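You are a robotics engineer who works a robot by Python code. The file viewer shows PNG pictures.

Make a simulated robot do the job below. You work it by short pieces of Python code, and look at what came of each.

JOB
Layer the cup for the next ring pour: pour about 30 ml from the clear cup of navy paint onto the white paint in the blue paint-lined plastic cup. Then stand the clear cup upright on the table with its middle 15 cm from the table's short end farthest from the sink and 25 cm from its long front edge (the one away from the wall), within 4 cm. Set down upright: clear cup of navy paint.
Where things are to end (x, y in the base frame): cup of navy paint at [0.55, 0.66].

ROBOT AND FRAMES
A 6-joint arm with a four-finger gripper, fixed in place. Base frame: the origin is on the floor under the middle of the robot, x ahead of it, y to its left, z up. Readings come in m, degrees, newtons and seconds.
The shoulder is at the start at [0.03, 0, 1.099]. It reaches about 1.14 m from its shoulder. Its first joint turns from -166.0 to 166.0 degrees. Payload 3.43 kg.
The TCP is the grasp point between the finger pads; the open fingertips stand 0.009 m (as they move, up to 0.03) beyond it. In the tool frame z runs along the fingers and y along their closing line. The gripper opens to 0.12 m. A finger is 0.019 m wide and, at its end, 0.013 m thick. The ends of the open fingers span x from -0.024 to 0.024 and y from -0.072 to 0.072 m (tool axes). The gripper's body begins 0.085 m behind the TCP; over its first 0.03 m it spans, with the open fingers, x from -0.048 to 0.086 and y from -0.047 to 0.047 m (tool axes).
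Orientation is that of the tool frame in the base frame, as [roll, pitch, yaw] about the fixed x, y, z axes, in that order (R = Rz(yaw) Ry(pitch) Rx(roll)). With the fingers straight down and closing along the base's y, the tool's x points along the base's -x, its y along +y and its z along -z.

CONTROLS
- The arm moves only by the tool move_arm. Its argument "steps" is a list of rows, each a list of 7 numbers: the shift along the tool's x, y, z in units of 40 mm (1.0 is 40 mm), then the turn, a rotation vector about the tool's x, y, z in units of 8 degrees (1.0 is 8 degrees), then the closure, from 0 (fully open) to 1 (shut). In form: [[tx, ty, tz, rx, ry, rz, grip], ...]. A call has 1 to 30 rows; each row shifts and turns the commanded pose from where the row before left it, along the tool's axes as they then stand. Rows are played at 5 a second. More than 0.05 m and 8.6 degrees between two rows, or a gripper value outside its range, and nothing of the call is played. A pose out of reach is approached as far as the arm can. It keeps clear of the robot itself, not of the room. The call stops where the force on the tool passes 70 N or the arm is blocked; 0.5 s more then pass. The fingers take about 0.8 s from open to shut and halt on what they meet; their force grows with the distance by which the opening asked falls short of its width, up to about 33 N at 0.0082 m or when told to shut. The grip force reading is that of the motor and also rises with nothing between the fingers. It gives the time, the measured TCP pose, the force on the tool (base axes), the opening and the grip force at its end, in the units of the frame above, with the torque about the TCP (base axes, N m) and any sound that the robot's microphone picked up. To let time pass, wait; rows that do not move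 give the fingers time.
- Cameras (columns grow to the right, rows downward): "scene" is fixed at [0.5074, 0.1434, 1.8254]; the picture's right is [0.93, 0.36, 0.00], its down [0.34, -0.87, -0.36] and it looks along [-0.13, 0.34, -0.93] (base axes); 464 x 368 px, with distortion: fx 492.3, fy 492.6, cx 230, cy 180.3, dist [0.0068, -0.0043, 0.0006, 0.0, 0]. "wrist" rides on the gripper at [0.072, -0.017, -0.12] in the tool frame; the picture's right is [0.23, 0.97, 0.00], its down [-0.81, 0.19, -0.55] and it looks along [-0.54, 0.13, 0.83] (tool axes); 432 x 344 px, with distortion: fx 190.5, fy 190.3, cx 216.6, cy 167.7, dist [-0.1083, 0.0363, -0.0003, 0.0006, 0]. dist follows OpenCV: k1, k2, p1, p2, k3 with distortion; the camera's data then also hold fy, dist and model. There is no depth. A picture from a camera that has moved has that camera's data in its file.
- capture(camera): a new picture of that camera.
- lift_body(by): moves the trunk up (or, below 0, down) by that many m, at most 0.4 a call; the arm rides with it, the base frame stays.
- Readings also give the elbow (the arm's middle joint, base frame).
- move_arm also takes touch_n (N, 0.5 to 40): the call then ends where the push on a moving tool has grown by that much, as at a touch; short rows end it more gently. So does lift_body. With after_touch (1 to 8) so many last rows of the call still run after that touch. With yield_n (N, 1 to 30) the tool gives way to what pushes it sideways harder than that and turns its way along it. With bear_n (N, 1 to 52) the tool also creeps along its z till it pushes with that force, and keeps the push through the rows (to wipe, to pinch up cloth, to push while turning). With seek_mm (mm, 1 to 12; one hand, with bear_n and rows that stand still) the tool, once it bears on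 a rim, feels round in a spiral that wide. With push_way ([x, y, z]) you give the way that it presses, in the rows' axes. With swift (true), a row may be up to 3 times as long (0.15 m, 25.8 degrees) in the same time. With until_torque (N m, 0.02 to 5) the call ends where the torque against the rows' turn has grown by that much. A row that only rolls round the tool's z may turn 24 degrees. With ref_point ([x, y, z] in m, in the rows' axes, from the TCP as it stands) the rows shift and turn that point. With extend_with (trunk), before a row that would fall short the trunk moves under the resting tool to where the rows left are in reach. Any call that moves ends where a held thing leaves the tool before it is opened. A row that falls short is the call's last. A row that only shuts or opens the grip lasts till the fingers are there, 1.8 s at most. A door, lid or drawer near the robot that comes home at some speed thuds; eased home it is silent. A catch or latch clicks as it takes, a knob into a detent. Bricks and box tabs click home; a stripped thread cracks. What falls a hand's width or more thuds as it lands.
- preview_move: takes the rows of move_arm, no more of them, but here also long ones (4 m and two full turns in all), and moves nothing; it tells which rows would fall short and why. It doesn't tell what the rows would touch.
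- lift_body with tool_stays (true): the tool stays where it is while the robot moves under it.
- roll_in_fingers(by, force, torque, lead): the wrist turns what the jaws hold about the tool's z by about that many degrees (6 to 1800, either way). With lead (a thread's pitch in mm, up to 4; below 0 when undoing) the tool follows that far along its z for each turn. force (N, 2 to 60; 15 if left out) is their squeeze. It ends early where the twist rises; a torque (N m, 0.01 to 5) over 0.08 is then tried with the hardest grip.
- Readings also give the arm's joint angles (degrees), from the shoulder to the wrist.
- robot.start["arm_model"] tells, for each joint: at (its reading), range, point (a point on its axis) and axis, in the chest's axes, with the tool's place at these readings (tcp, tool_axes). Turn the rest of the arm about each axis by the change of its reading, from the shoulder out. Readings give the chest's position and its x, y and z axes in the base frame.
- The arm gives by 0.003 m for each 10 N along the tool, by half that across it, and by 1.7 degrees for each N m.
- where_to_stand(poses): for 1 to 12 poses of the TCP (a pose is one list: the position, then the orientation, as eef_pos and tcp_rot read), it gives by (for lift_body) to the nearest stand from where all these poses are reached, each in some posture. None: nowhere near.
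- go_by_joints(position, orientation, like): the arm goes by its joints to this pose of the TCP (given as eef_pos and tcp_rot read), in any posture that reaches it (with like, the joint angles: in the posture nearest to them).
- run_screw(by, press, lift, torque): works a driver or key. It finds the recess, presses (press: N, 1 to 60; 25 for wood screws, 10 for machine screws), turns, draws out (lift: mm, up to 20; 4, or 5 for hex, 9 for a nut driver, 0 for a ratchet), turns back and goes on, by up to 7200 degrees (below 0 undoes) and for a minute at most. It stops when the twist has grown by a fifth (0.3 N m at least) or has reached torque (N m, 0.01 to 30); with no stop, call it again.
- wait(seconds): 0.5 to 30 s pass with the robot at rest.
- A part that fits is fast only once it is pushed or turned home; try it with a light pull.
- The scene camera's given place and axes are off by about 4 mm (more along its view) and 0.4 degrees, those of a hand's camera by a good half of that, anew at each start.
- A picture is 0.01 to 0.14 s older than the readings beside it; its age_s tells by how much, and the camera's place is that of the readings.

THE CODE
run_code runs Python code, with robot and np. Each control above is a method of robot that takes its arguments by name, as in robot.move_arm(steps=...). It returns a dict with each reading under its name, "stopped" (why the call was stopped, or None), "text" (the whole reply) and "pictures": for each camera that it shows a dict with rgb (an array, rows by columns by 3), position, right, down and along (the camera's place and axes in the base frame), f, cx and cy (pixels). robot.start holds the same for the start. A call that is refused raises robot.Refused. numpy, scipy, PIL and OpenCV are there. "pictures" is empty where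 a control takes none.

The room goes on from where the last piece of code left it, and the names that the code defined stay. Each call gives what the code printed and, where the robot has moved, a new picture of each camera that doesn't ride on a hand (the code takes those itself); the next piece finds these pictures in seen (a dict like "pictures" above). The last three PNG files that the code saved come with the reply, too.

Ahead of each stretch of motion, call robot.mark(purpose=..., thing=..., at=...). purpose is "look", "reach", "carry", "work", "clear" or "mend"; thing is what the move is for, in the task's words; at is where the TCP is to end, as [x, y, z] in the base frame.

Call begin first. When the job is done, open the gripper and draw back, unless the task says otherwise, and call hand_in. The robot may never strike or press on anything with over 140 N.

Request:
begin()

```text
The code runs in /workdir/runs/start0.
time_s: 0.0
eef_pos: [0.1375, 0.4012, 1.167]
tcp_rot: [180.0, 0.0, -179.9]
force: [-0.3, 0.5, 0.6]
torque: [0.03, 0.0, 0.0]
opening: 0.1195
grasp_force: 0.1
joint angles: [-75.1, -8.0, 0.0, 105.0, 0.0, 89.9, 75.0]
elbow: [0.014, -0.0562, 1.5099]
trunk travel left (down, up): [-0.086, 0.454]
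chest position: [0.0017, 0.0024, 1.0998]
chest axes: [[1.0, -0.0002, -0.0007], [0.0002, 1.0, -0.0018], [0.0007, 0.0018, 1.0]]
at 0 s; pictures: scene
```

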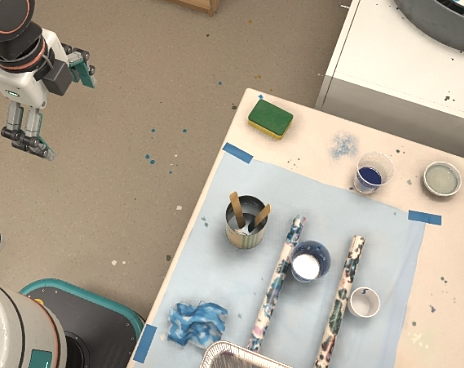

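```python
from PIL import Image
import cv2
s=robot.start
for k,v in s.items():
    if k!='pictures': print(k,v)
p=s['pictures']['scene']
print({k:v for k,v in p.items() if k!='rgb'})
Image.fromarray(p['rgb']).resize((1392,1104),Image.LANCZOS).save('scene.png')
w=robot.capture(camera='wrist')
print(w['text'])
pw=w['pictures']['wrist']
print({k:v for k,v in pw.items() if k!='rgb'})
Image.fromarray(pw['rgb']).resize((1296,1032),Image.LANCZOS).save('wrist.png')
```

```text
stopped None
text time_s: 0.0
eef_pos: [0.1375, 0.4012, 1.167]
tcp_rot: [180.0, 0.0, -179.9]
force: [-0.3, 0.5, 0.6]
torque: [0.03, 0.0, 0.0]
opening: 0.1195
grasp_force: 0.1
joint angles: [-75.1, -8.0, 0.0, 105.0, 0.0, 89.9, 75.0]
elbow: [0.014, -0.0562, 1.5099]
trunk travel left (down, up): [-0.086, 0.454]
chest position: [0.0017, 0.0024, 1.0998]
chest axes: [[1.0, -0.0002, -0.0007], [0.0002, 1.0, -0.0018], [0.0007, 0.0018, 1.0]]
time_s 0.0
eef_pos [0.1375, 0.4012, 1.167]
tcp_rot [180.0, 0.0, -179.9]
force [-0.3, 0.5, 0.6]
torque [0.03, 0.0, 0.0]
opening 0.1195
grasp_force 0.1
joint angles [-75.1, -8.0, 0.0, 105.0, 0.0, 89.9, 75.0]
elbow [0.014, -0.0562, 1.5099]
trunk travel left (down, up) [-0.086, 0.454]
chest position [0.0017, 0.0024, 1.0998]
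chest axes [[1.0, -0.0002, -0.0007], [0.0002, 1.0, -0.0018], [0.0007, 0.0018, 1.0]]
arm_model {'at': [-75.07, -7.96, 0.0, 105.04, 0.02, 89.94, 75.04], 'range': [[-164.0, 164.0], [-52.0, 84.0], [0.0, 0.0], [28.0, 167.0], [-164.0, 164.0], [-115.0, 115.0], [-172.0, 172.0]], 'point': [[0.0294, -0.0017, -0.1742], [0.0293, -0.002, 0.0008], [0.0247, -0.0189, 0.1243], [0.0142, -0.0584, 0.4126], [0.1098, 0.3001, 0.3137], [0.1355, 0.3967, 0.3139], [0.1356, 0.3969, 0.2489]], 'axis': [[0.0007, 0.0018, -1.0], [0.0, 0.0, 0.0], [0.0, 0.0, 0.0], [0.0, 0.0, 0.0], [0.2576, 0.9662, 0.0019], [-0.9662, 0.2576, 0.0001], [0.0006, 0.0029, -1.0]], 'slides': [False, False, False, False, False, False, False], 'tcp': [0.1357, 0.3974, 0.0709], 'tool_axes': [[-1.0, -0.0005, -0.0006], [-0.0005, 1.0, 0.0029], [0.0006, 0.0029, -1.0]]}
{'position': array([0.5074, 0.1434, 1.8254]), 'right': array([0.9324, 0.3614, 0.    ]), 'down': array([ 0.3366, -0.8686, -0.3636]), 'along': array([-0.1314,  0.339 , -0.9315]), 'f': 492.3, 'cx': 230.0, 'cy': 180.3, 'fy': 492.6, 'dist': array([ 0.0068, -0.0043,  0.0006,  0.    ,  0.    ]), 'model': 'radial', 'age_s': 0.018}
taken
{'position': array([0.0659, 0.3855, 1.2868]), 'right': array([-2.31e-01,  9.73e-01,  1.00e-04]), 'down': array([0.8104, 0.1923, 0.5533]), 'along': array([ 0.5384,  0.1278, -0.833 ]), 'f': 190.5, 'cx': 216.6, 'cy': 167.7, 'fy': 190.3, 'dist': array([-0.1083,  0.0363, -0.0003,  0.0006,  0.    ]), 'model': 'radial', 'age_s': 0.024}
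at 0 s; pictures: scene.png, wrist.png
```

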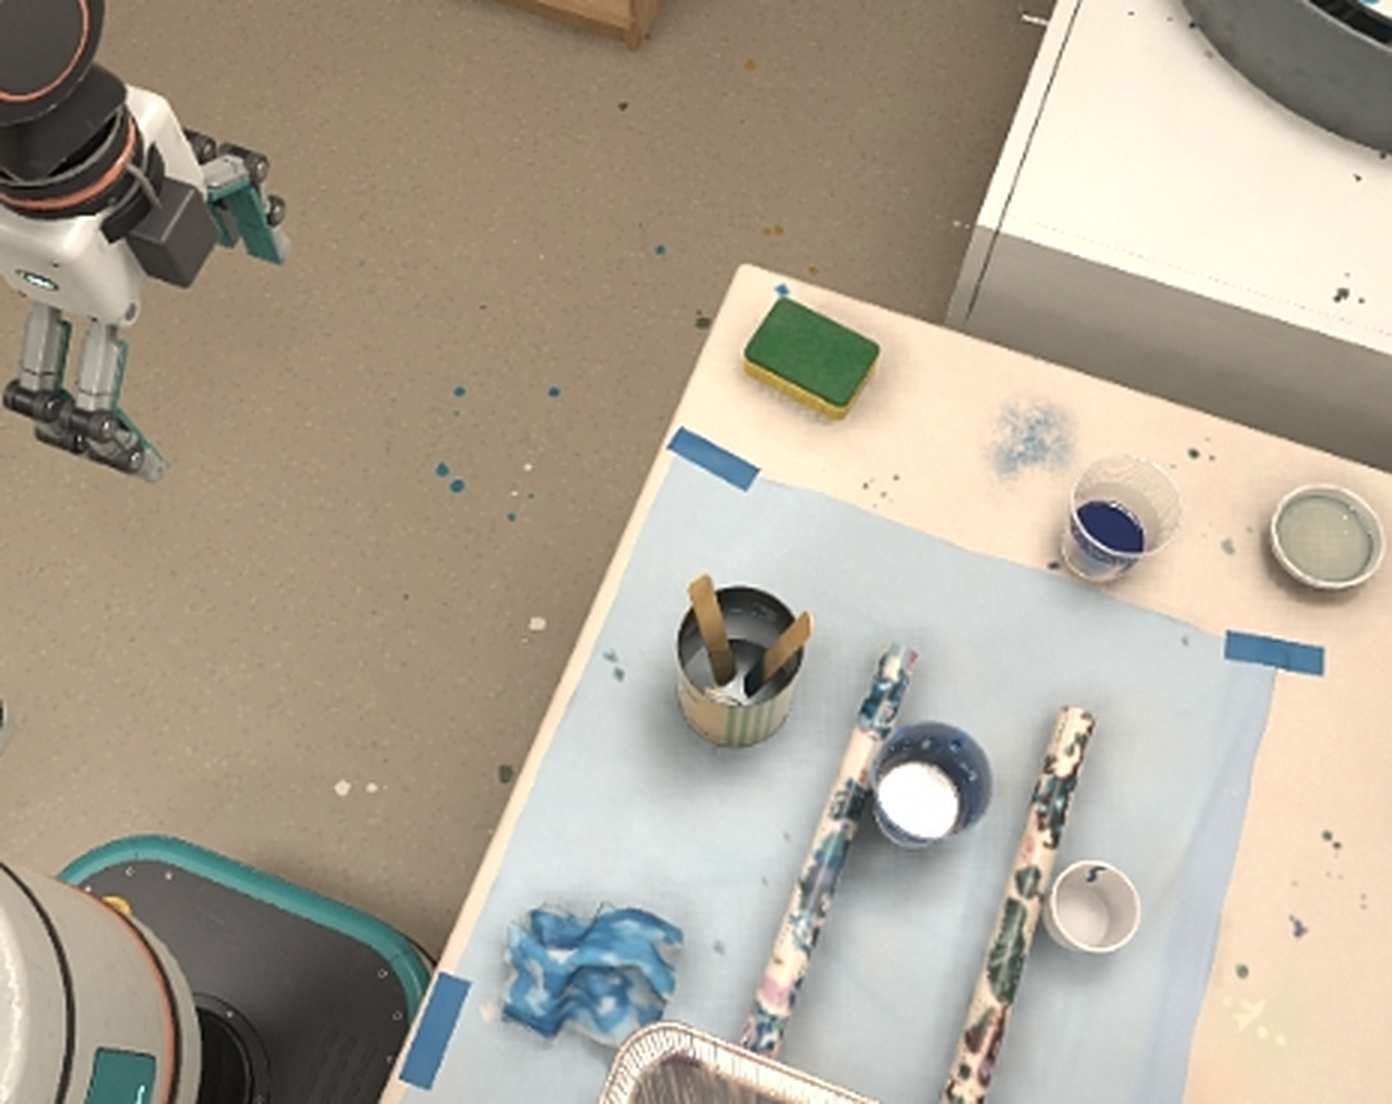

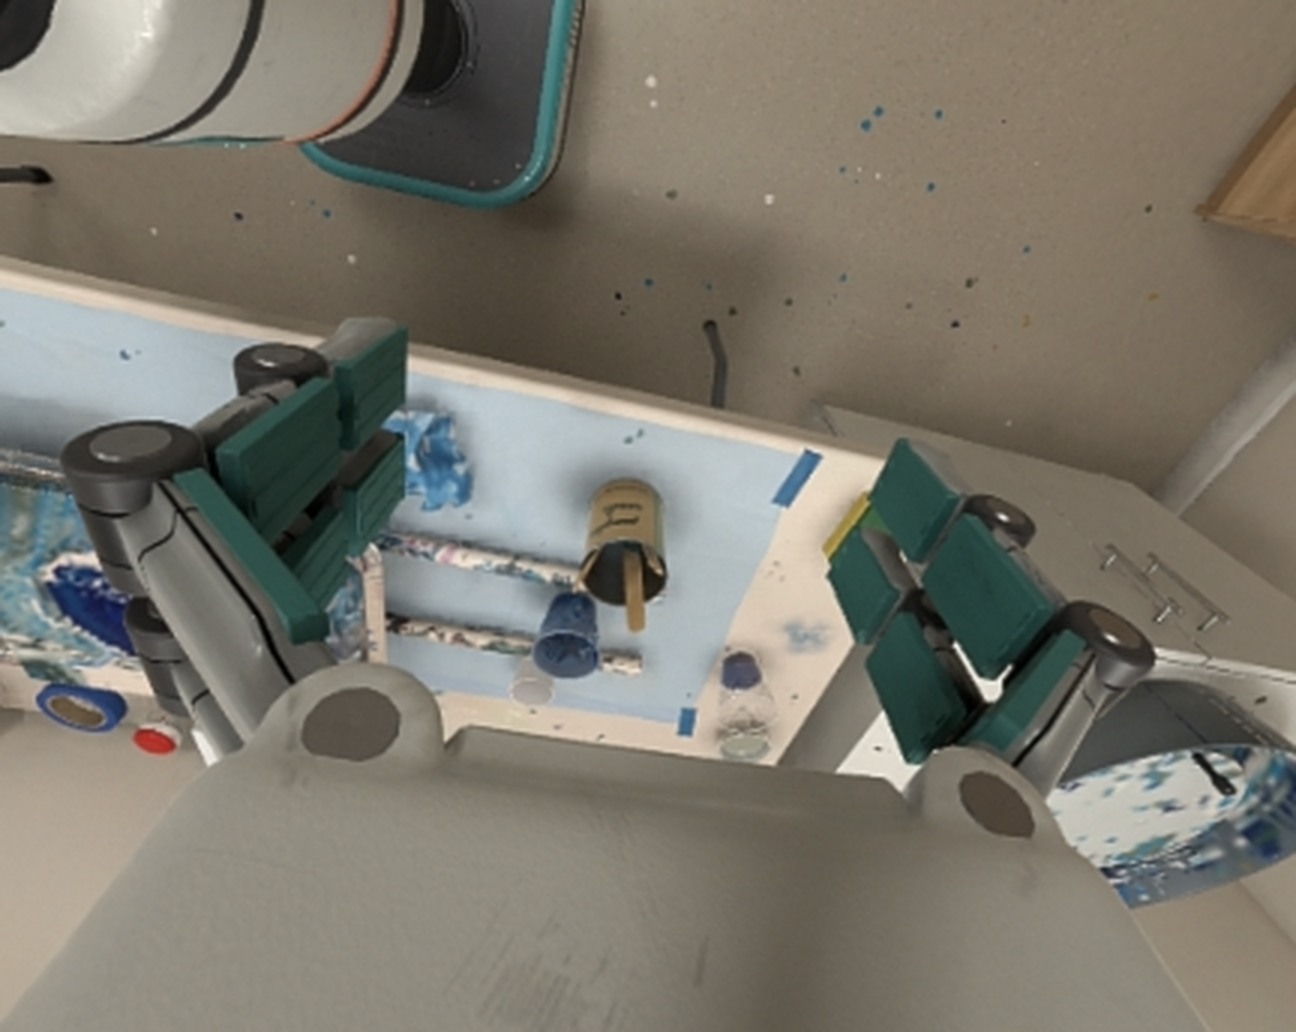

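```python
from scipy.spatial.transform import Rotation as Rot
def K_of(p): return np.array([[p['f'],0,p['cx']],[0,p.get('fy',p['f']),p['cy']],[0,0,1.]])
def Rc(p): return np.array([p['right'],p['down'],p['along']]).T
def ray(p,uv):
    n=cv2.undistortPointsIter(np.array([[uv]],float),K_of(p),np.array(p['dist'],float),None,None,(3,100,1e-9))[0,0]
    d=Rc(p)@np.array([n[0],n[1],1.]); return d/np.linalg.norm(d)
def onz(p,uv,z):
    d=ray(p,uv); o=np.array(p['position']); return o+d*(z-o[2])/d[2]
def proj(p,P):
    P=np.atleast_2d(np.array(P,float)); c=(P-np.array(p['position']))@Rc(p)
    uv,_=cv2.projectPoints(c,np.zeros(3),np.zeros(3),K_of(p),np.array(p['dist'],float)); return uv[:,0]
def tri(obs):
    A=np.zeros((3,3));b=np.zeros(3)
    for p,uv in obs:
        d=ray(p,uv);M=np.eye(3)-np.outer(d,d);A+=M;b+=M@np.array(p['position'])
    X=np.linalg.solve(A,b)
    return X,[np.round(proj(p,X)[0]-uv,1) for p,uv in obs]
def crop(p,box,sc,name,grid=10,pts=None):
    x0,y0,x1,y1=box
    im=cv2.resize(np.ascontiguousarray(p['rgb'][y0:y1,x0:x1]),None,fx=sc,fy=sc,interpolation=cv2.INTER_CUBIC)
    if grid:
        for x in range((x0//grid+1)*grid,x1,grid):
            X=int((x-x0+.5)*sc); cv2.line(im,(X,0),(X,8),(255,0,0),1); cv2.putText(im,str(x),(X-12,20),0,.4,(255,0,0),1)
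        for y in range((y0//grid+1)*grid,y1,grid):
            Y=int((y-y0+.5)*sc); cv2.line(im,(0,Y),(8,Y),(255,0,0),1); cv2.putText(im,str(y),(10,Y+4),0,.4,(255,0,0),1)
    if pts is not None:
        for u,v in pts: cv2.circle(im,(int(round((u-x0+.5)*sc)),int(round((v-y0+.5)*sc))),1,(255,0,0),-1)
    Image.fromarray(im).save(name)
S0=p;W0=pw
# average multiple captures
def avg(cam,n=8):
    L=[robot.capture(camera=cam)['pictures'][cam] for i in range(n)]
    q=dict(L[-1]); q['rgb']=np.mean([l['rgb'].astype(float) for l in L],0).round().astype(np.uint8); return q
S0=avg('scene');W0=avg('wrist')
crop(S0,(335,135,415,215),12,'a.png')
crop(S0,(275,225,395,330),9,'b.png')
crop(W0,(160,140,290,265),9,'c.png')
f=lambda x,y:((x+.5)/3-.5,(y+.5)/3-.5)
print(tri([(S0,f(683,427)),(W0,f(822,456))]))
print(tri([(S0,f(668,449)),(W0,f(803,449))]))
print(tri([(S0,f(760,470)),(W0,f(790,507))]))
print(tri([(S0,f(749,491)),(W0,f(771,501))]))
print(tri([(S0,f(1274,653)),(W0,f(687,722))]))
print(tri([(S0,f(1032,440)),(W0,f(803,634))]))
print(tri([(S0,f(537,624)),(W0,f(769,199))]))
```

```text
(array([0.31218392, 0.63221437, 0.74303808]), [array([ 0.5, -1.4]), array([-1.1, -0.4])])
(array([0.30843647, 0.6084897 , 0.74440611]), [array([ 0.5, -1.3]), array([-1. , -0.4])])
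(array([0.38358691, 0.62088346, 0.74216099]), [array([ 0.7, -2. ]), array([-1.4, -0.6])])
(array([0.38182408, 0.59894219, 0.74108214]), [array([ 0.5, -1.3]), array([-0.9, -0.4])])
(array([0.8032337 , 0.6165135 , 0.74176384]), [array([ 0.4, -1. ]), array([-0.5, -0.2])])
(array([0.57996462, 0.72189877, 0.7395562 ]), [array([ 0.1, -0.3]), array([-0.2, -0.1])])
(array([0.10989539, 0.63318106, 0.01572461]), [array([ 1.3, -1.8]), array([-1.2, -0.7])])
at 0 s; pictures: a.png, b.png, c.png
```

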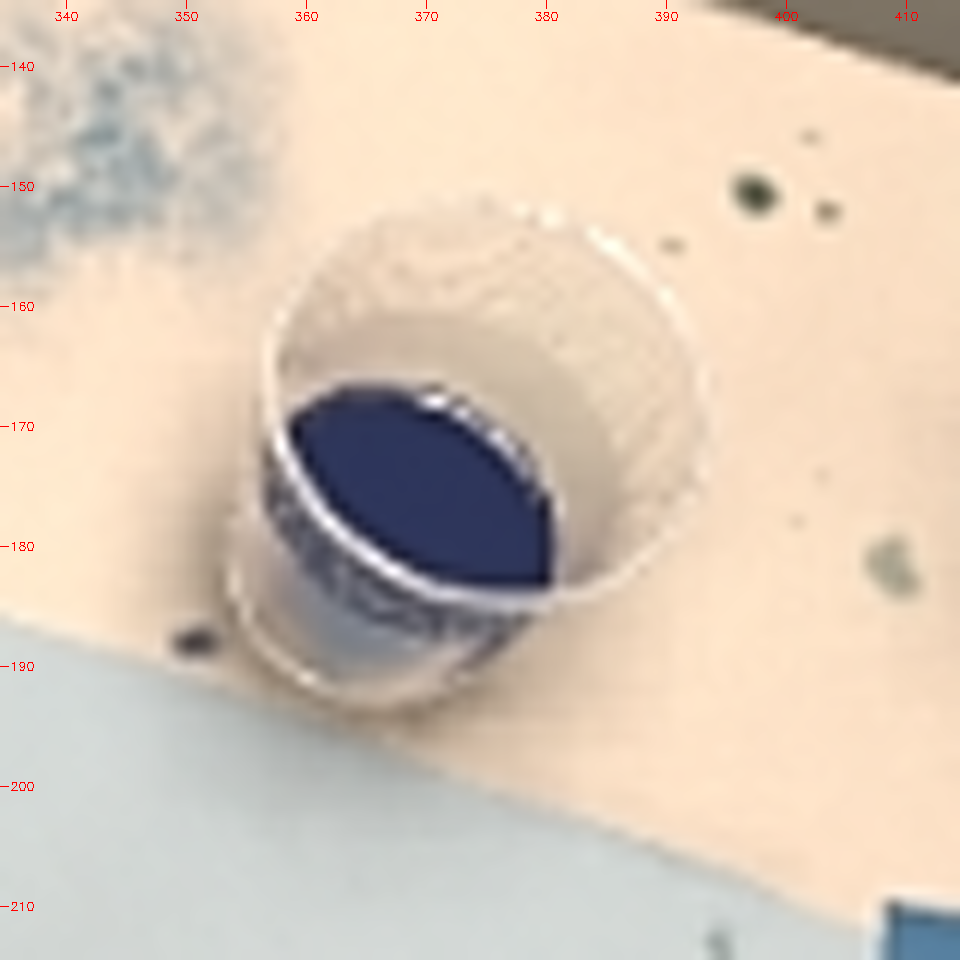

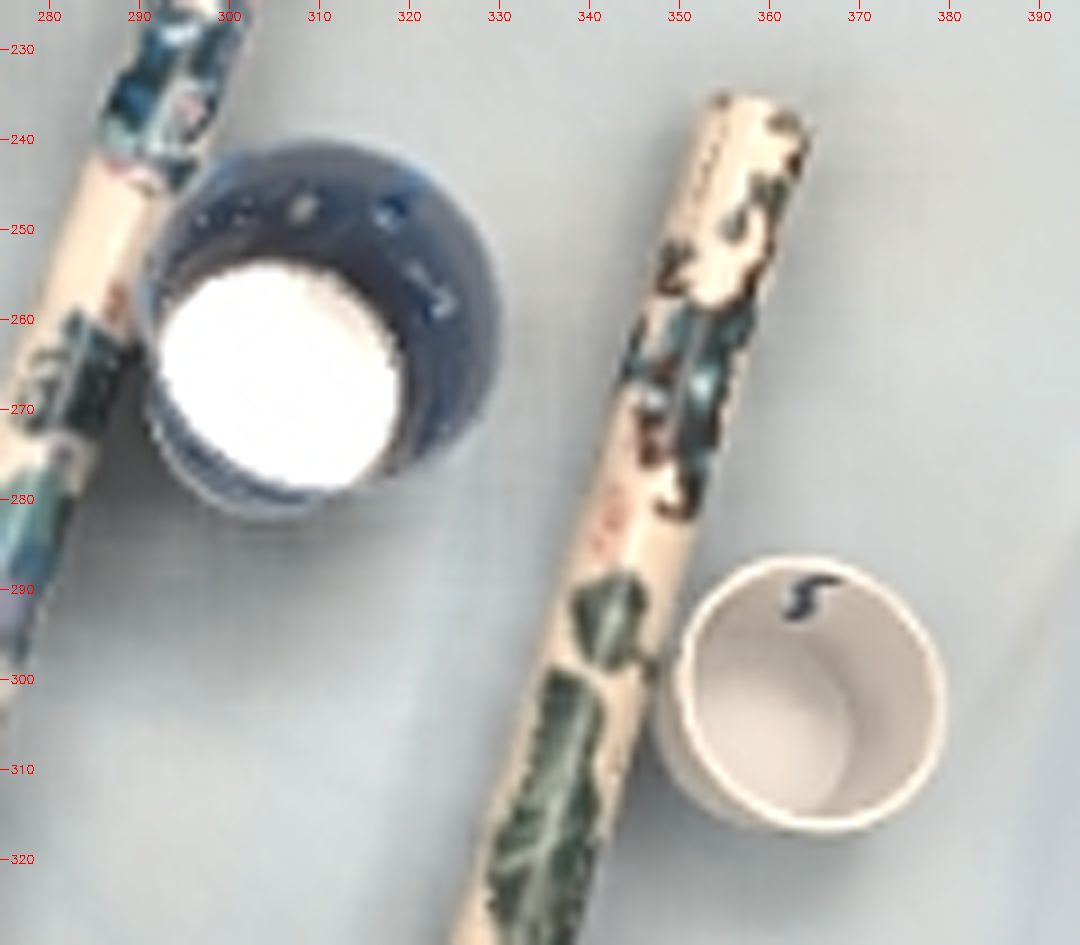

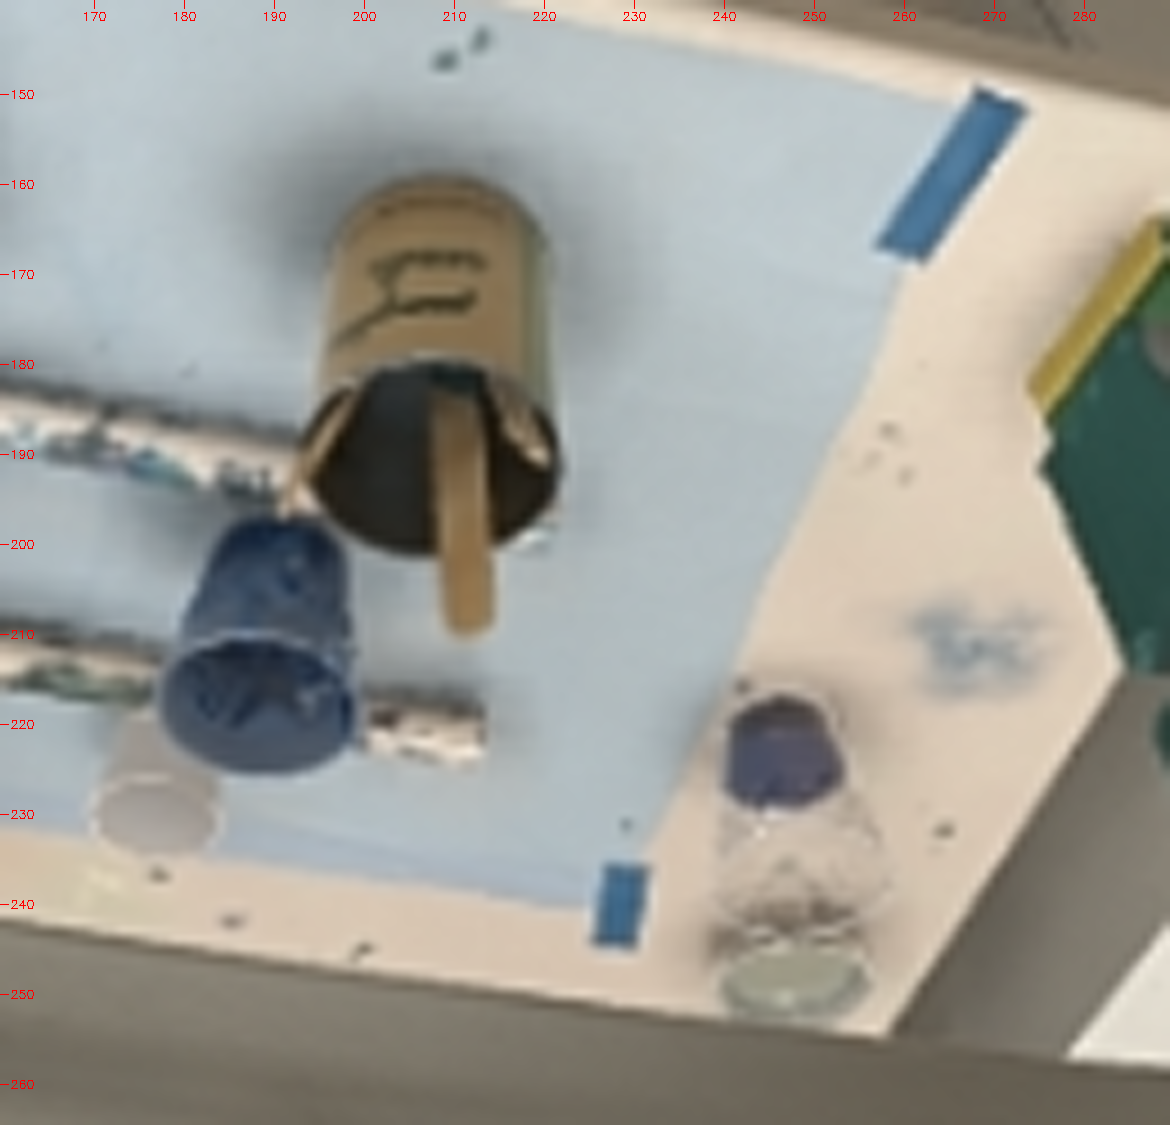

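```python
from scipy.optimize import least_squares
def cp(box,sc,L): return [((x)/sc+box[0]-.5,(y)/sc+box[1]-.5) for x,y in L]
def circ(c,r,n=120):
    t=np.linspace(0,2*np.pi,n,endpoint=False); return np.c_[c[0]+r*np.cos(t),c[1]+r*np.sin(t),np.full(n,c[2])]
def fitc(obs,x0,z=None):
    def res(x):
        zz=x[2] if z is None else z
        o=[]
        for p,L in obs:
            C=proj(p,circ([x[0],x[1],zz],x[3],1500))
            for uv in L: o.append(np.min(np.linalg.norm(C-uv,axis=1))*np.sign(np.linalg.norm(onz(p,uv,zz)[:2]-x[:2])-x[3]))
        return np.array(o)
    r=least_squares(res,x0,diff_step=1e-4); return r.x.round(4),np.round(r.fun,1)
A=(335,135);B=(275,225);C=(160,140)
nav_rim_s=cp(A,12,[(268,370),(290,470),(340,535),(400,578),(480,601),(560,598),(640,560),(695,490),(710,410),(668,295),(605,240),(550,215),(470,200),(380,213),(292,295)])
nav_rim_w=cp(C,9,[(715,880),(888,880),(800,935),(770,828)])
print('navy rim',fitc([(S0,nav_rim_s),(W0,nav_rim_w)],[.66,.64,.85,.04]))
nav_b_s=cp(A,12,[(230,570),(245,620),(300,680),(370,702),(440,690)])
print('navy base',fitc([(S0,nav_b_s)],[.66,.64,.742,.03],z=.742))
blu_s=cp(B,9,[(135,310),(165,215),(230,158),(320,138),(420,170),(480,235),(505,320),(480,415),(400,478),(320,495),(230,470),(160,400)])
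blu_w=cp(C,9,[(160,700),(190,650),(260,632),(330,655),(360,710),(335,755),(270,774),(195,755)])
print('blue rim',fitc([(S0,blu_s),(W0,blu_w)],[.6,.4,.85,.04]))
wh=cp(B,9,[(160,345),(190,295),(265,262),(340,280),(385,325),(401,385),(385,445),(350,480)])
for z in [.76,.77,.78,.79,.80]: print('white',z,fitc([(S0,wh)],[.6,.4,.85,.04],z=z)[0])
nv=cp(A,12,[(290,420),(330,395),(380,385),(450,408),(510,455),(552,520),(555,570),(262,480),(300,570),(380,625),(470,640)])
for z in [.76,.77,.78,.79,.80]: print('navy',z,fitc([(S0,nv)],[.66,.64,.85,.03],z=z))
for n,uv in dict(corner=f(742,262),edge=f(1390,468),front=f(382,1100),front2=f(600,600),bowl=f(1320,545),can=f(735,700),sponge=f(810,370),wcup=f(1080,915)).items(): print(n,onz(S0,uv,.741))
print('stick',tri([(S0,f(700,578)),(W0,f(635,628))]),tri([(S0,f(806,615)),(W0,f(635,628))]),tri([(S0,f(700,578)),(W0,cp(C,9,[(540,462)])[0])]))
print('can',tri([(S0,f(742,648)),(W0,cp(C,9,[(430,458)])[0])]))
print('bowl',tri([(S0,f(1327,536)),(W0,cp(C,9,[(795,975)])[0])]))
print('wcup',tri([(S0,f(1094,906)),(W0,cp(C,9,[(157,817)])[0])]))
```

```text
navy rim (array([0.6534, 0.6502, 0.8271, 0.0401]), array([ 0.1,  0.2,  0.2,  0.3,  0.2,  0.1, -0. , -0.1,  0.1,  0.2, -0. ,
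       -0.2, -0.2,  0.1, -0.2, -1.4,  0.3,  0.2, -0.2]))
navy base (array([ 0.6535,  0.6481, -0.4399,  0.0269]), array([ 0. , -0. ,  0.1, -0. , -0. ]))
blue rim (array([0.5816, 0.4022, 0.8374, 0.0409]), array([ 0.6, -0.1, -0.5, -0.5, -0.2, -0.1,  0.1,  0.1, -0.3,  0.2,  0.7,
        0.8, -2. , -1.7, -0.4,  0.4,  0.8,  0.9,  0.5, -0.2]))
white 0.76 [0.5829 0.4028 0.8511 0.0292]
white 0.77 [0.5822 0.4004 0.8478 0.0289]
white 0.78 [0.5815 0.3979 0.8499 0.0286]
white 0.79 [0.5807 0.3955 0.8489 0.0283]
white 0.8 [0.58   0.3931 0.85   0.0281]
navy 0.76 (array([0.6549, 0.6548, 0.8883, 0.027 ]), array([ 0.7,  0.3,  0. , -1. , -1.1,  0.3,  1.2,  0.6, -0.8, -1. ,  0.4]))
navy 0.77 (array([0.6535, 0.65  , 0.8694, 0.0268]), array([ 0.7,  0.3,  0. , -1. , -1.1,  0.3,  1.2,  0.6, -0.8, -1. ,  0.4]))
navy 0.78 (array([0.6521, 0.6452, 0.8503, 0.0265]), array([ 0.7,  0.3,  0. , -1. , -1.1,  0.3,  1.2,  0.6, -0.8, -1. ,  0.4]))
navy 0.79 (array([0.6507, 0.6404, 0.85  , 0.0263]), array([ 0.7,  0.3,  0. , -1. , -1.1,  0.3,  1.2,  0.6, -0.8, -1. ,  0.4]))
navy 0.8 (array([0.6493, 0.6356, 0.8693, 0.026 ]), array([ 0.7,  0.3,  0. , -1. , -1.1,  0.3,  1.2,  0.6, -0.8, -1. ,  0.4]))
corner [0.30254117 0.79207344 0.741     ]
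edge [0.8546817  0.80039958 0.741     ]
front [0.30515512 0.07853589 0.741     ]
front2 [0.30604924 0.46740451 0.741     ]
bowl [0.81674935 0.71457911 0.741     ]
can [0.43182722 0.43044422 0.741     ]
sponge [0.39102061 0.71556008 0.741     ]
wcup [0.71806175 0.37137626 0.741     ]
stick (array([0.39915907, 0.44581315, 0.95532292]), [array([ 1.4, -2.9]), array([-2.2, -1.1])]) (array([0.46605513, 0.46354639, 0.89133392]), [array([ 0.3, -0.5]), array([-0.4, -0.2])]) (array([0.39113199, 0.46628076, 0.89155972]), [array([ 1.1, -2.2]), array([-1.6, -0.8])])
can (array([0.431569  , 0.44079558, 0.85150401]), [array([ 0.8, -1.4]), array([-1. , -0.5])])
bowl (array([0.81430053, 0.71403692, 0.761773  ]), [array([ 0.1, -0.4]), array([-0.2, -0.1])])
wcup (array([0.7155525 , 0.37217297, 0.7951713 ]), [array([ 0.7, -1.2]), array([-0.7, -0.4])])
at 0 s; pictures: none, as the robot has not moved
```

```python
am=robot.start['arm_model']; CH=np.array(robot.start['chest position']); CA=np.array(robot.start['chest axes']).T
PT=np.array(am['point']); AX=np.array(am['axis']); Q0=np.array(am['at'])
AX[1]=AX[5]; AX[3]=AX[5]
def fk(q,full=False):
    R=np.eye(3); t=np.zeros(3); pts=[]
    for i in range(7):
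        if i==2: continue
        pts.append(CH+CA@(R@PT[i]+t))
        Ri=Rot.from_rotvec(AX[i]/np.linalg.norm(AX[i])*np.radians(q[i]-Q0[i])).as_matrix()
        t=t+R@(PT[i]-Ri@PT[i]); R=R@Ri
    P=CH+CA@(R@np.array(am['tcp'])+t); RR=CA@R@np.array(am['tool_axes']).T
    RR=Rot.from_matrix(RR).as_matrix()
    return (P,RR,pts) if full else (P,RR)
def ik(P,R,q0):
    idx=[0,1,3,4,5,6]
    def res(x):
        q=np.zeros(7);q[idx]=x;p,r=fk(q); return np.r_[p-P,.3*Rot.from_matrix(r.T@R).as_rotvec()]
    r=least_squares(res,np.array(q0)[idx]); q=np.zeros(7);q[idx]=r.x; return q
def ori(az,pt):
    a,b=np.radians([az,pt]); z=np.array([np.cos(b)*np.cos(a),np.cos(b)*np.sin(a),-np.sin(b)]); x=np.array([np.sin(b)*np.cos(a),np.sin(b)*np.sin(a),np.cos(b)])
    return np.c_[x,np.cross(z,x),z]
def pose(r): return np.array(r['eef_pos']),Rot.from_euler('xyz',r['tcp_rot'],degrees=True).as_matrix()
def rows(P,R,L,g):
    out=[]
    for i,(p,r) in enumerate(L):
        gi=g[i] if hasattr(g,'__len__') else g
        out.append([*(R.T@(p-P)/.04),*(np.degrees(Rot.from_matrix(R.T@r).as_rotvec())/8),gi]); P,R=p,r
    o=np.array(out); print('rows',len(o),'max mm',np.linalg.norm(o[:,:3],axis=1).max()*40,'max deg',np.linalg.norm(o[:,3:6],axis=1).max()*8)
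    return o.tolist()
def trap(n,k=4):
    v=np.minimum(np.minimum(np.arange(1,n+1),np.arange(n,0,-1))/(k+1.),1); return np.cumsum(v)/v.sum()
np.set_printoptions(precision=4,suppress=True,linewidth=150)
Rg=ori(-10,30); Pg=np.array([.6535,.649,.79]); Ppre=Pg-Rg[:,2]*.10
qpre=ik(Ppre,Rg,[-57,60,0,70,-70,50,-100]); print(qpre, fk(qpre,True))
qpre2=ik(Ppre,Rg,[-57,60,0,70,70,50,-100]); print(qpre2)
print(ik(Pg,Rg,qpre))
print(ik(np.array([.595,.455,.89]),ori(-100,105),qpre))
print('cab',tri([(S0,f(1035,19)),(W0,f(1165,615))]),[onz(S0,f(985,228),z) for z in (.8,.85,.9)])
```

```text
[-64.7679  69.0369   0.      52.8408 -66.7858  65.4001 -74.4362] (array([0.5682, 0.664 , 0.84  ]), array([[ 0.4924, -0.1736,  0.8529],
       [-0.0868, -0.9848, -0.1504],
       [ 0.866 ,  0.    , -0.5   ]]), [array([0.031 , 0.0004, 0.9256]), array([0.031 , 0.0004, 1.1006]), array([0.1966, 0.3517, 1.2494]), array([0.3223, 0.6185, 1.0034]), array([0.3609, 0.7005, 0.9615]), array([0.4164, 0.6908, 0.929 ])])
[-64.7679  69.0369   0.      52.8408 -66.7858  65.4001 -74.4362]
[-58.7802  77.9663   0.      42.1356 -67.3117  61.0491 -78.6561]
[-35.3813  43.3706   0.      77.0827  12.5921  56.4742 -50.6645]
cab (array([0.4408, 1.1733, 0.7405]), [array([ -3. , -13.9]), array([-11.4,  -1.1])]) [array([0.4866, 0.8581, 0.8   ]), array([0.4876, 0.8232, 0.85  ]), array([0.4886, 0.7884, 0.9   ])]
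at 0 s; pictures: none, as the robot has not moved
```

```python
P0,R0=pose(robot.start)
n=28; ss=trap(n,3)
L=[]
for s_ in ss:
    q=Q0+(qpre-Q0)*s_; p_,r_=fk(q)
    L.append((p_,r_))
# own position path: bezier ending along the approach axis
c1=P0+np.array([.12,.16,0]); c2=Ppre-Rg[:,2]*.12+np.array([0,0,.02])
L=[((1-t)**3*P0+3*(1-t)**2*t*c1+3*(1-t)*t*t*c2+t**3*Ppre,l[1]) for t,l in zip(ss,L)]
L[-1]=(Ppre,Rg)
q=Q0.copy()
for p_,r_ in L:
    q=ik(p_,r_,q); print(p_,r_[:,2],q.round(0))
rw=rows(P0,R0,L,0)
print(robot.preview_move(steps=rw+[[0,0,1.2,0,0,0,0],[0,0,1.25,0,0,0,0]])['text'])
```

```text
[0.1411 0.406  1.1669] [ 0.0111 -0.002  -0.9999] [-75.  -7.   0. 104.  -1.  89.  74.]
[0.1485 0.4155 1.1663] [ 0.0336 -0.0082 -0.9994] [-75.  -5.   0. 103.  -2.  89.  71.]
[0.16   0.4296 1.1644] [ 0.0672 -0.0178 -0.9976] [-75.  -3.   0. 101.  -4.  89.  67.]
[0.176  0.4479 1.16  ] [ 0.1116 -0.031  -0.9933] [-75.   0.   0.  99.  -7.  88.  61.]
[0.1926 0.4658 1.1536] [ 0.1556 -0.0445 -0.9868] [-75.   4.   0.  96.  -9.  87.  56.]
[0.2098 0.4832 1.1454] [ 0.199  -0.0581 -0.9783] [-75.   7.   0.  94. -12.  87.  50.]
[0.2275 0.5001 1.1355] [ 0.2418 -0.0716 -0.9677] [-75.  10.   0.  92. -15.  86.  44.]
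[0.2456 0.5163 1.1242] [ 0.2839 -0.085  -0.9551] [-75.  14.   0.  89. -17.  85.  38.]
[0.2641 0.5319 1.1115] [ 0.3251 -0.098  -0.9406] [-75.  17.   0.  87. -20.  84.  32.]
[0.2829 0.5469 1.0976] [ 0.3654 -0.1105 -0.9243] [-74.  20.   0.  85. -23.  83.  27.]
[0.3019 0.5612 1.0827] [ 0.4048 -0.1225 -0.9062] [-74.  24.   0.  83. -25.  81.  21.]
[0.3211 0.5747 1.067 ] [ 0.4431 -0.1336 -0.8865] [-73.  27.   0.  81. -28.  80.  15.]
[0.3403 0.5875 1.0505] [ 0.4803 -0.1439 -0.8652] [-73.  31.   0.  79. -31.  79.   9.]
[0.3595 0.5994 1.0335] [ 0.5163 -0.1532 -0.8426] [-72.  34.   0.  76. -33.  78.   3.]
[0.3786 0.6105 1.0161] [ 0.5511 -0.1614 -0.8187] [-72.  38.   0.  74. -36.  77.  -3.]
[0.3976 0.6206 0.9985] [ 0.5846 -0.1684 -0.7936] [-71.  41.   0.  72. -39.  76.  -9.]
[0.4163 0.6299 0.9808] [ 0.6168 -0.1741 -0.7676] [-71.  44.   0.  70. -41.  75. -15.]
[0.4347 0.6382 0.9632] [ 0.6477 -0.1783 -0.7407] [-70.  47.   0.  67. -44.  74. -21.]
[0.4527 0.6455 0.9459] [ 0.6772 -0.1811 -0.7131] [-70.  51.   0.  65. -47.  73. -27.]
[0.4703 0.6517 0.929 ] [ 0.7054 -0.1823 -0.685 ] [-69.  54.   0.  63. -50.  72. -34.]
[0.4873 0.6568 0.9126] [ 0.7321 -0.182  -0.6565] [-68.  57.   0.  61. -52.  71. -40.]
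[0.5038 0.6609 0.897 ] [ 0.7573 -0.18   -0.6277] [-68.  59.   0.  59. -55.  70. -46.]
[0.5195 0.6637 0.8823] [ 0.7811 -0.1764 -0.599 ] [-67.  62.   0.  57. -57.  69. -53.]
[0.5345 0.6654 0.8686] [ 0.8035 -0.171  -0.5703] [-66.  64.   0.  55. -60.  68. -59.]
[0.5487 0.6658 0.8561] [ 0.8243 -0.164  -0.5418] [-66.  66.   0.  54. -63.  67. -65.]
[0.5587 0.6653 0.8476] [ 0.839  -0.1577 -0.5208] [-65.  68.   0.  53. -65.  66. -70.]
[0.5651 0.6645 0.8424] [ 0.8483 -0.1529 -0.5069] [-65.  69.   0.  53. -66.  66. -73.]
[0.5682 0.664  0.84  ] [ 0.8529 -0.1504 -0.5   ] [-65.  69.   0.  53. -67.  65. -74.]
rows 28 max mm 28.329093336559744 max deg 7.8575032345119356
would fall short: row 1, 2, 3, 4, 5, 10, 11, 12, 13, 14, 15, 16, 18, 19, 20, 21, 22, 23, 24, 25, 26, 27, 28, 29, 30 (row 1: the arm would meet the robot's body; short by 0.006 m and 1.0 degrees; another posture of the arm reaches the last pose; with extend_with the robot looks for a place from which the rows are in reach)
at 0 s; pictures: scene
```

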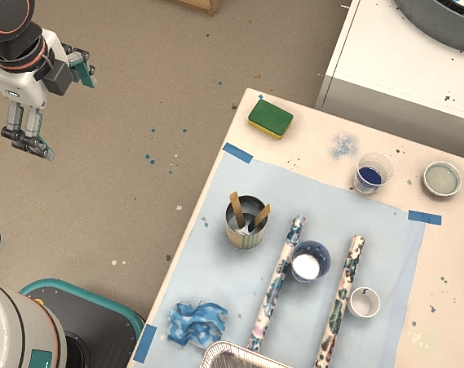

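```python
def pv(L,P=None,R=None,g=0):
    t=robot.preview_move(steps=rows(P0 if P is None else P,R0 if R is None else R,L,g))['text']; print(t)
for d in [(.02,0,0),(-.02,0,0),(0,.02,0),(0,-.02,0),(0,0,.02),(0,0,-.02),(0,0,0),(.1,.1,0)]:
    print(d,end=' '); pv([(P0+np.array(d),R0)])
print('direct'); pv([(Ppre,Rg)])
print('sub'); pv(L[3::4])
eul=lambda R: Rot.from_matrix(R).as_euler('xyz',degrees=True)
print(robot.where_to_stand(poses=[[*Ppre,*eul(Rg)],[*Pg,*eul(Rg)],[.595,.455,.89,*eul(ori(-100,105))]])['text'])
```

```text
(0.02, 0, 0) rows 1 max mm 19.99999999999999 max deg 0.0
every row is in reach
(-0.02, 0, 0) rows 1 max mm 20.000000000000004 max deg 0.0
would fall short: row 1 (row 1: the arm would meet the robot's body; short by 0.02 m and 0.0 degrees; the last pose is in reach with the trunk moved by 0.05 m; with extend_with the robot looks for a place from which the rows are in reach)
(0, 0.02, 0) rows 1 max mm 20.000000000000018 max deg 0.0
would fall short: row 1 (row 1: the arm would meet the robot's body; short by 0.02 m and 0.0 degrees; the last pose is in reach with the trunk moved by 0.05 m; with extend_with the robot looks for a place from which the rows are in reach)
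(0, -0.02, 0) rows 1 max mm 20.000000000000018 max deg 0.0
every row is in reach
(0, 0, 0.02) rows 1 max mm 20.000000000000018 max deg 0.0
would fall short: row 1 (row 1: the arm would meet the robot's body; short by 0.02 m and 0.0 degrees; the last pose is in reach with the trunk moved by 0.05 m; with extend_with the robot looks for a place from which the rows are in reach)
(0, 0, -0.02) rows 1 max mm 20.000000000000018 max deg 0.0
every row is in reach
(0, 0, 0) rows 1 max mm 0.0 max deg 0.0
every row is in reach
(0.1, 0.1, 0) rows 1 max mm 141.42135623730948 max deg 0.0
would fall short: row 1 (row 1: the arm would meet the robot's body; short by 0.129 m and 0.0 degrees; the last pose is in reach with the trunk moved by 0.05 m; with extend_with the robot looks for a place from which the rows are in reach)
direct
rows 1 max mm 601.271008214208 max deg 171.25598100768926
would fall short: row 1 (row 1: the arm would meet the robot's body; short by 0.556 m and 158.0 degrees; another posture of the arm reaches the last pose; with extend_with the robot looks for a place from which the rows are in reach)
sub
rows 7 max mm 112.46320694152962 max deg 30.841072525494067
would fall short: row 1, 2, 3, 4, 5, 6, 7 (row 1: the arm would meet the robot's body; short by 0.061 m and 16.0 degrees; another posture of the arm reaches the last pose; with extend_with the robot looks for a place from which the rows are in reach)
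by: 0.0
at 0 s; pictures: scene
```

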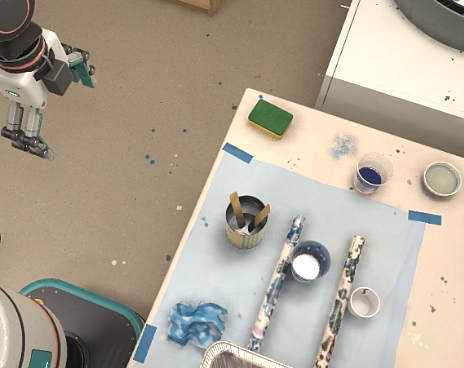

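```python
def bez(P,t):
    P=[np.array(p,float) for p in P]
    while len(P)>1: P=[a*(1-t)+b*t for a,b in zip(P,P[1:])]
    return P[0]
Rs=[l[1] for l in L]
for d in [(.15,.08,0),(.2,.03,-.02),(.25,-.03,-.02),(.3,-.1,-.02)]:
    LL=[(bez([P0,P0+d,c2,Ppre],t),r_) for t,r_ in zip(ss,Rs)]
    print(d); pv(LL+[(Pg,Rg)])
```

```text
(0.15, 0.08, 0)
rows 29 max mm 100.00000000000001 max deg 7.8575032345119356
would fall short: row 1, 2, 3, 4, 5, 6, 7, 8, 9, 10, 11, 12, 13, 14, 15, 16, 17, 18, 19, 20, 21, 22, 23, 24, 25, 26, 27, 28, 29 (row 1: the arm would meet the robot's body; short by 0.005 m and 1.0 degrees; another posture of the arm reaches the last pose; with extend_with the robot looks for a place from which the rows are in reach)
(0.2, 0.03, -0.02)
rows 29 max mm 100.00000000000001 max deg 7.8575032345119356
would fall short: row 10, 11, 12, 13, 14, 15, 16, 17, 18, 19, 20, 21, 22, 23, 24, 25, 26, 27, 28, 29 (row 10: the arm would meet the robot's body; short by 0.027 m and 7.0 degrees; another posture of the arm reaches the last pose; with extend_with the robot looks for a place from which the rows are in reach)
(0.25, -0.03, -0.02)
rows 29 max mm 100.00000000000001 max deg 7.8575032345119356
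would fall short: row 10, 11, 12, 13, 14, 15, 16, 17, 18, 19, 20, 21, 22, 23, 24, 25, 26, 27, 28, 29 (row 10: the arm would meet the robot's body; short by 0.013 m and 3.0 degrees; another posture of the arm reaches the last pose; with extend_with the robot looks for a place from which the rows are in reach)
(0.3, -0.1, -0.02)
rows 29 max mm 100.00000000000001 max deg 7.8575032345119356
would fall short: row 11, 12, 13, 14, 15, 16, 17, 18, 19, 20, 21, 22, 23, 24, 25, 26, 27, 28, 29 (row 11: the arm would meet the robot's body; short by 0.026 m and 6.0 degrees; another posture of the arm reaches the last pose; with extend_with the robot looks for a place from which the rows are in reach)
at 0 s; pictures: scene
```

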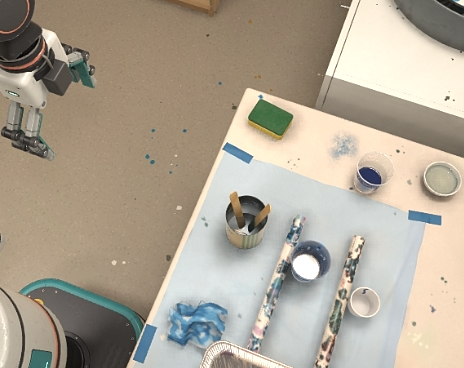

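```python
import io,contextlib,re
def pvq(L,P=None,R=None,g=0):
    with contextlib.redirect_stdout(io.StringIO()):
        rw=rows(P0 if P is None else P,R0 if R is None else R,L,g)
    return robot.preview_move(steps=rw)['text']
for d in [(.2,.03,-.02),(.25,-.03,-.02),(.3,-.1,-.02)]:
    LL=[(bez([P0,P0+d,c2,Ppre],t),r_) for t,r_ in zip(ss,Rs)]
    q=Q0.copy()
    for i,(p_,r_) in enumerate(LL[:12]):
        q=ik(p_,r_,q)
        if i in(2,5,8,9,10): print(i+1,q.round(1))
off=P0-fk(Q0)[0]
def fko(q):
    p_,r_=fk(q); return p_+off,r_
for q1 in [-70,-65,-60,-55,-50,-45,-40,-30]:
    qs=[]
    for t in np.linspace(0,1,5)[1:]:
        q=Q0.copy(); q[0]+=(q1-Q0[0])*t; qs.append(q)
    for t in np.linspace(0,1,23)[1:]:
        q=Q0.copy(); q[0]=q1; q[1]=-8+88*t; q[3]=105-65*t; q[5]=90-25*t; qs.append(q)
    print(q1,pvq([fko(q) for q in qs])[:230])
```

```text
3 [-73.1  -5.1   0.  103.6  -4.   88.4  64.7]
6 [-70.5   2.3   0.   99.8 -12.   84.4  45.6]
9 [-69.2  11.8   0.   94.8 -20.1  79.6  28.3]
10 [-68.9  15.3   0.   92.9 -22.9  78.1  22.8]
11 [-68.7  18.9   0.   90.8 -25.7  76.7  17.5]
3 [-71.7  -6.    0.  104.4  -4.   88.4  63.3]
6 [-67.5   0.4   0.  101.7 -12.   83.8  42.6]
9 [-65.9   9.7   0.   97.3 -20.1  78.2  25.3]
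10 [-65.7  13.2   0.   95.4 -22.9  76.5  20. ]
11 [-65.7  16.9   0.   93.3 -25.7  74.9  14.9]
3 [-70.2  -7.1   0.  105.4  -4.   88.4  61.8]
6 [-64.1  -1.7   0.  103.9 -11.9  83.1  39.3]
9 [-62.1   7.3   0.  100.  -20.   76.6  21.9]
10 [-62.   10.9   0.   98.2 -22.9  74.6  16.8]
11 [-62.2  14.7   0.   96.2 -25.7  72.9  12. ]
-70 would fall short: row 8, 9, 10, 11, 12, 13, 14, 15, 16, 17, 18, 19, 20, 21, 22, 23, 24, 25, 26 (row 8: the arm would meet the robot's body; short by 0.02 m and 0.0 degrees; another posture of the arm reaches the last pose; with ex
-65 would fall short: row 10, 11, 12, 13, 14, 15, 16, 17, 18, 19, 20, 21, 22, 23, 24, 25, 26 (row 10: the arm would meet the robot's body; short by 0.03 m and 0.0 degrees; another posture of the arm reaches the last pose; with extend_
-60 would fall short: row 10, 11, 12, 13, 14, 15, 16, 17, 18, 19, 20, 21, 22, 23, 24, 25, 26 (row 10: the arm would meet the robot's body; short by 0.03 m and 0.0 degrees; another posture of the arm reaches the last pose; with extend_
-55 would fall short: row 10, 11, 12, 13, 14, 15, 16, 17, 18, 19, 20, 21, 22, 23, 24, 25, 26 (row 10: the arm would meet the robot's body; short by 0.027 m and 0.0 degrees; another posture of the arm reaches the last pose; with extend
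-50 every row is in reach
-45 every row is in reach
-40 every row is in reach
-30 every row is in reach
at 0 s; pictures: scene
```

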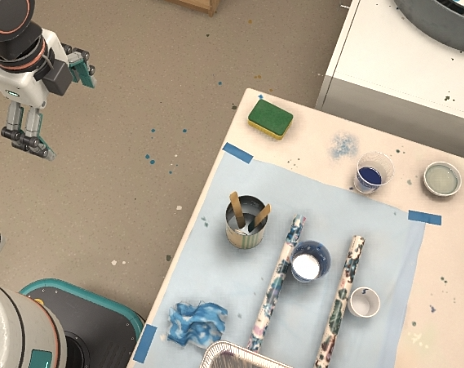

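```python
for q2 in [16,24,32,40,48,56,64,72,80]:
    qs=[]
    for t in np.linspace(0,1,4)[1:]:
        q=Q0.copy(); q[0]+=(-46-Q0[0])*t; qs.append(q)
    T=(q2+8)/88
    for t in np.linspace(0,T,8)[1:]:
        q=Q0.copy(); q[0]=-46; q[1]=-8+88*t; q[3]=105-65*t; q[5]=90-25*t; qs.append(q)
    for k in range(1,18):
        q=qs[-1].copy(); q[0]-=2; qs.append(q)
    t=pvq([fko(q) for q in qs]); m=re.search(r'row (\d+)',t)
    print(q2, (qs[int(m.group(1))-1][0], t[t.find('('):][:80]) if m else t)
```

```text
16 (np.float64(-54.0), "(row 14: the arm would meet the robot's body; short by 0.02 m and 2.0 degrees; t")
24 (np.float64(-60.0), "(row 17: the arm would meet the robot's body; short by 0.013 m and 1.0 degrees; ")
32 every row is in reach
40 every row is in reach
48 every row is in reach
56 every row is in reach
64 every row is in reach
72 every row is in reach
80 every row is in reach
at 0 s; pictures: scene
```

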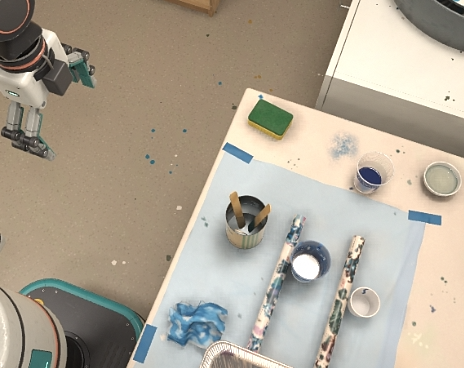

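```python
c2=Ppre-Rg[:,2]*.10+np.array([0,-.02,.06])
for d in [(.15,0,-.15),(.2,0,-.12),(.2,-.08,-.12),(.25,-.1,-.08),(.3,-.1,-.08),(.3,-.15,-.1),(.4,-.2,-.05),(.45,-.25,-.02)]:
    LL=[(bez([P0,P0+d,c2,Ppre],t),r_) for t,r_ in zip(ss,Rs)]
    ln=np.linalg.norm(np.diff([P0]+[l[0] for l in LL],axis=0),axis=1).sum()
    cl=min(np.linalg.norm(l[0]-[.43,.45,.89]) for l in LL)
    t=pvq(LL+[(Pg,Rg)]); print(d,round(ln,3),round(cl,3),t[t.find('('):][:80] if '(' in t else t)
```

```text
(0.15, 0, -0.15) 0.612 0.134 (row 9: the arm would meet the robot's body; short by 0.006 m and 1.0 degrees; a
(0.2, 0, -0.12) 0.614 0.138 (row 9: the arm would meet the robot's body; short by 0.006 m and 1.0 degrees; a
(0.2, -0.08, -0.12) 0.631 0.12 (row 10: the arm would meet the robot's body; short by 0.005 m and 1.0 degrees; 
(0.25, -0.1, -0.08) 0.645 0.127 (row 11: the arm would meet the robot's body; short by 0.024 m and 6.0 degrees; 
(0.3, -0.1, -0.08) 0.654 0.128 (row 10: the arm would meet the robot's body; short by 0.006 m and 1.0 degrees; 
(0.3, -0.15, -0.1) 0.669 0.115 (row 11: the arm would meet the robot's body; short by 0.022 m and 5.0 degrees; 
(0.4, -0.2, -0.05) 0.717 0.132 (row 11: the arm would meet the robot's body; short by 0.008 m and 2.0 degrees; 
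(0.45, -0.25, -0.02) 0.758 0.142 (row 12: the arm would meet the robot's body; short by 0.01 m and 3.0 degrees; a
at 0 s; pictures: scene
```

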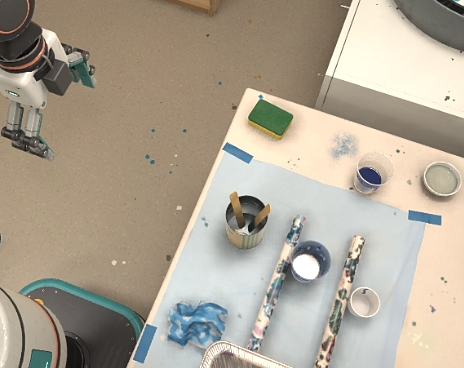

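```python
from scipy.interpolate import PchipInterpolator as PC, CubicSpline
ks=[0,.2,.38,.52,.75,1]
kq=np.array([[Q0[0],Q0[1],Q0[3]],[-57,0,101],[-49.5,15,91],[-53,28,81],[-62,49,66],qpre[[0,1,3]]])
cs=CubicSpline(ks,kq,bc_type='natural')
n=30; ss=trap(n,2)
LL=[]
for s_ in ss:
    q=Q0+(qpre-Q0)*s_; lin1=q[0]; q[[0,1,3]]=cs(s_); q[6]-=(q[0]-lin1)*.9
    p_,r_=fk(q); LL.append((p_+off*(1-s_),r_)); print(p_,r_[:,2],q.round(0))
LL[-1]=(Ppre,Rg)
rw=rows(P0,R0,LL,0)
print(robot.preview_move(steps=rw)['text'])
print(pvq(LL[1::2]+[(Pg,Rg),(Pg+[0,0,.08],Rg),(np.array([.62,.55,.92]),ori(-55,55)),(np.array([.595,.46,.9]),ori(-100,80)),(np.array([.595,.455,.89]),ori(-100,112)),(np.array([.58,.55,.92]),ori(-55,55)),(np.array([.55,.66,.85]),Rg),(np.array([.55,.66,.79]),Rg),(np.array([.55,.66,.79])-.12*Rg[:,2],Rg)]))
```

```text
[0.1496 0.3991 1.1686] [ 0.0137 -0.0012 -0.9999] [-74.  -8.   0. 105.  -1.  90.  72.]
[0.1738 0.3965 1.1661] [ 0.041  -0.0075 -0.9991] [-72.  -7.   0. 105.  -2.  89.  67.]
[0.2098 0.3907 1.1626] [ 0.0807 -0.0212 -0.9965] [-68.  -6.   0. 104.  -5.  88.  59.]
[0.2451 0.3832 1.1591] [ 0.1184 -0.0399 -0.9922] [-65.  -5.   0. 104.  -7.  87.  51.]
[0.2796 0.3749 1.1554] [ 0.1535 -0.0632 -0.9861] [-62.  -3.   0. 103. -10.  86.  43.]
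[0.3131 0.3667 1.1513] [ 0.1858 -0.0904 -0.9784] [-59.  -1.   0. 102. -12.  86.  35.]
[0.3456 0.3595 1.1464] [ 0.215  -0.1208 -0.9691] [-56.   1.   0. 100. -14.  85.  28.]
[0.3772 0.3542 1.1404] [ 0.2417 -0.153  -0.9582] [-54.   4.   0.  99. -17.  84.  21.]
[0.4072 0.3514 1.1333] [ 0.2667 -0.1853 -0.9458] [-52.   6.   0.  97. -19.  83.  14.]
[0.4352 0.3517 1.1252] [ 0.2916 -0.2157 -0.9319] [-50.  10.   0.  95. -21.  82.   8.]
[0.4604 0.3562 1.1165] [ 0.3179 -0.2426 -0.9166] [-50.  13.   0.  93. -24.  81.   2.]
[0.4821 0.3657 1.1075] [ 0.3472 -0.2642 -0.8998] [-50.  16.   0.  90. -26.  80.  -3.]
[0.4997 0.3807 1.0983] [ 0.3801 -0.2793 -0.8818] [-50.  20.   0.  88. -29.  79.  -8.]
[0.5137 0.4001 1.0886] [ 0.4159 -0.2885 -0.8624] [-51.  23.   0.  85. -31.  79. -12.]
[0.5242 0.4229 1.078 ] [ 0.4533 -0.2926 -0.842 ] [-52.  26.   0.  82. -33.  78. -16.]
[0.5318 0.4475 1.066 ] [ 0.4911 -0.2927 -0.8205] [-54.  29.   0.  80. -36.  77. -19.]
[0.5371 0.4727 1.0524] [ 0.5283 -0.2898 -0.7981] [-55.  33.   0.  77. -38.  76. -23.]
[0.5403 0.498  1.0376] [ 0.5648 -0.2839 -0.7749] [-57.  36.   0.  75. -41.  75. -27.]
[0.542  0.5228 1.0216] [ 0.6    -0.2755 -0.751 ] [-58.  39.   0.  73. -43.  74. -30.]
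[0.5426 0.5463 1.0048] [ 0.6338 -0.2651 -0.7266] [-60.  43.   0.  70. -45.  73. -34.]
[0.5429 0.568  0.9873] [ 0.6658 -0.2533 -0.7018] [-61.  46.   0.  68. -48.  72. -38.]
[0.5434 0.5875 0.9694] [ 0.6959 -0.2409 -0.6766] [-62.  49.   0.  66. -50.  72. -42.]
[0.545  0.6042 0.9514] [ 0.7237 -0.2285 -0.6512] [-63.  52.   0.  64. -52.  71. -46.]
[0.5477 0.6185 0.9333] [ 0.7496 -0.2163 -0.6256] [-63.  55.   0.  62. -55.  70. -51.]
[0.5512 0.6306 0.915 ] [ 0.7735 -0.2041 -0.6   ] [-64.  58.   0.  60. -57.  69. -55.]
[0.5553 0.6409 0.8966] [ 0.7957 -0.1917 -0.5746] [-64.  61.   0.  58. -60.  68. -60.]
[0.5597 0.6497 0.878 ] [ 0.8162 -0.1789 -0.5493] [-65.  64.   0.  56. -62.  67. -65.]
[0.5642 0.6573 0.8592] [ 0.8353 -0.1653 -0.5244] [-65.  66.   0.  55. -64.  66. -70.]
[0.5669 0.6619 0.8464] [ 0.8472 -0.1555 -0.5081] [-65.  68.   0.  53. -66.  66. -73.]
[0.5682 0.664  0.84  ] [ 0.8529 -0.1504 -0.5   ] [-65.  69.   0.  53. -67.  65. -74.]
rows 30 max mm 36.6204273412947 max deg 6.977195704485551
every row is in reach
every row is in reach
at 0 s; pictures: scene
```

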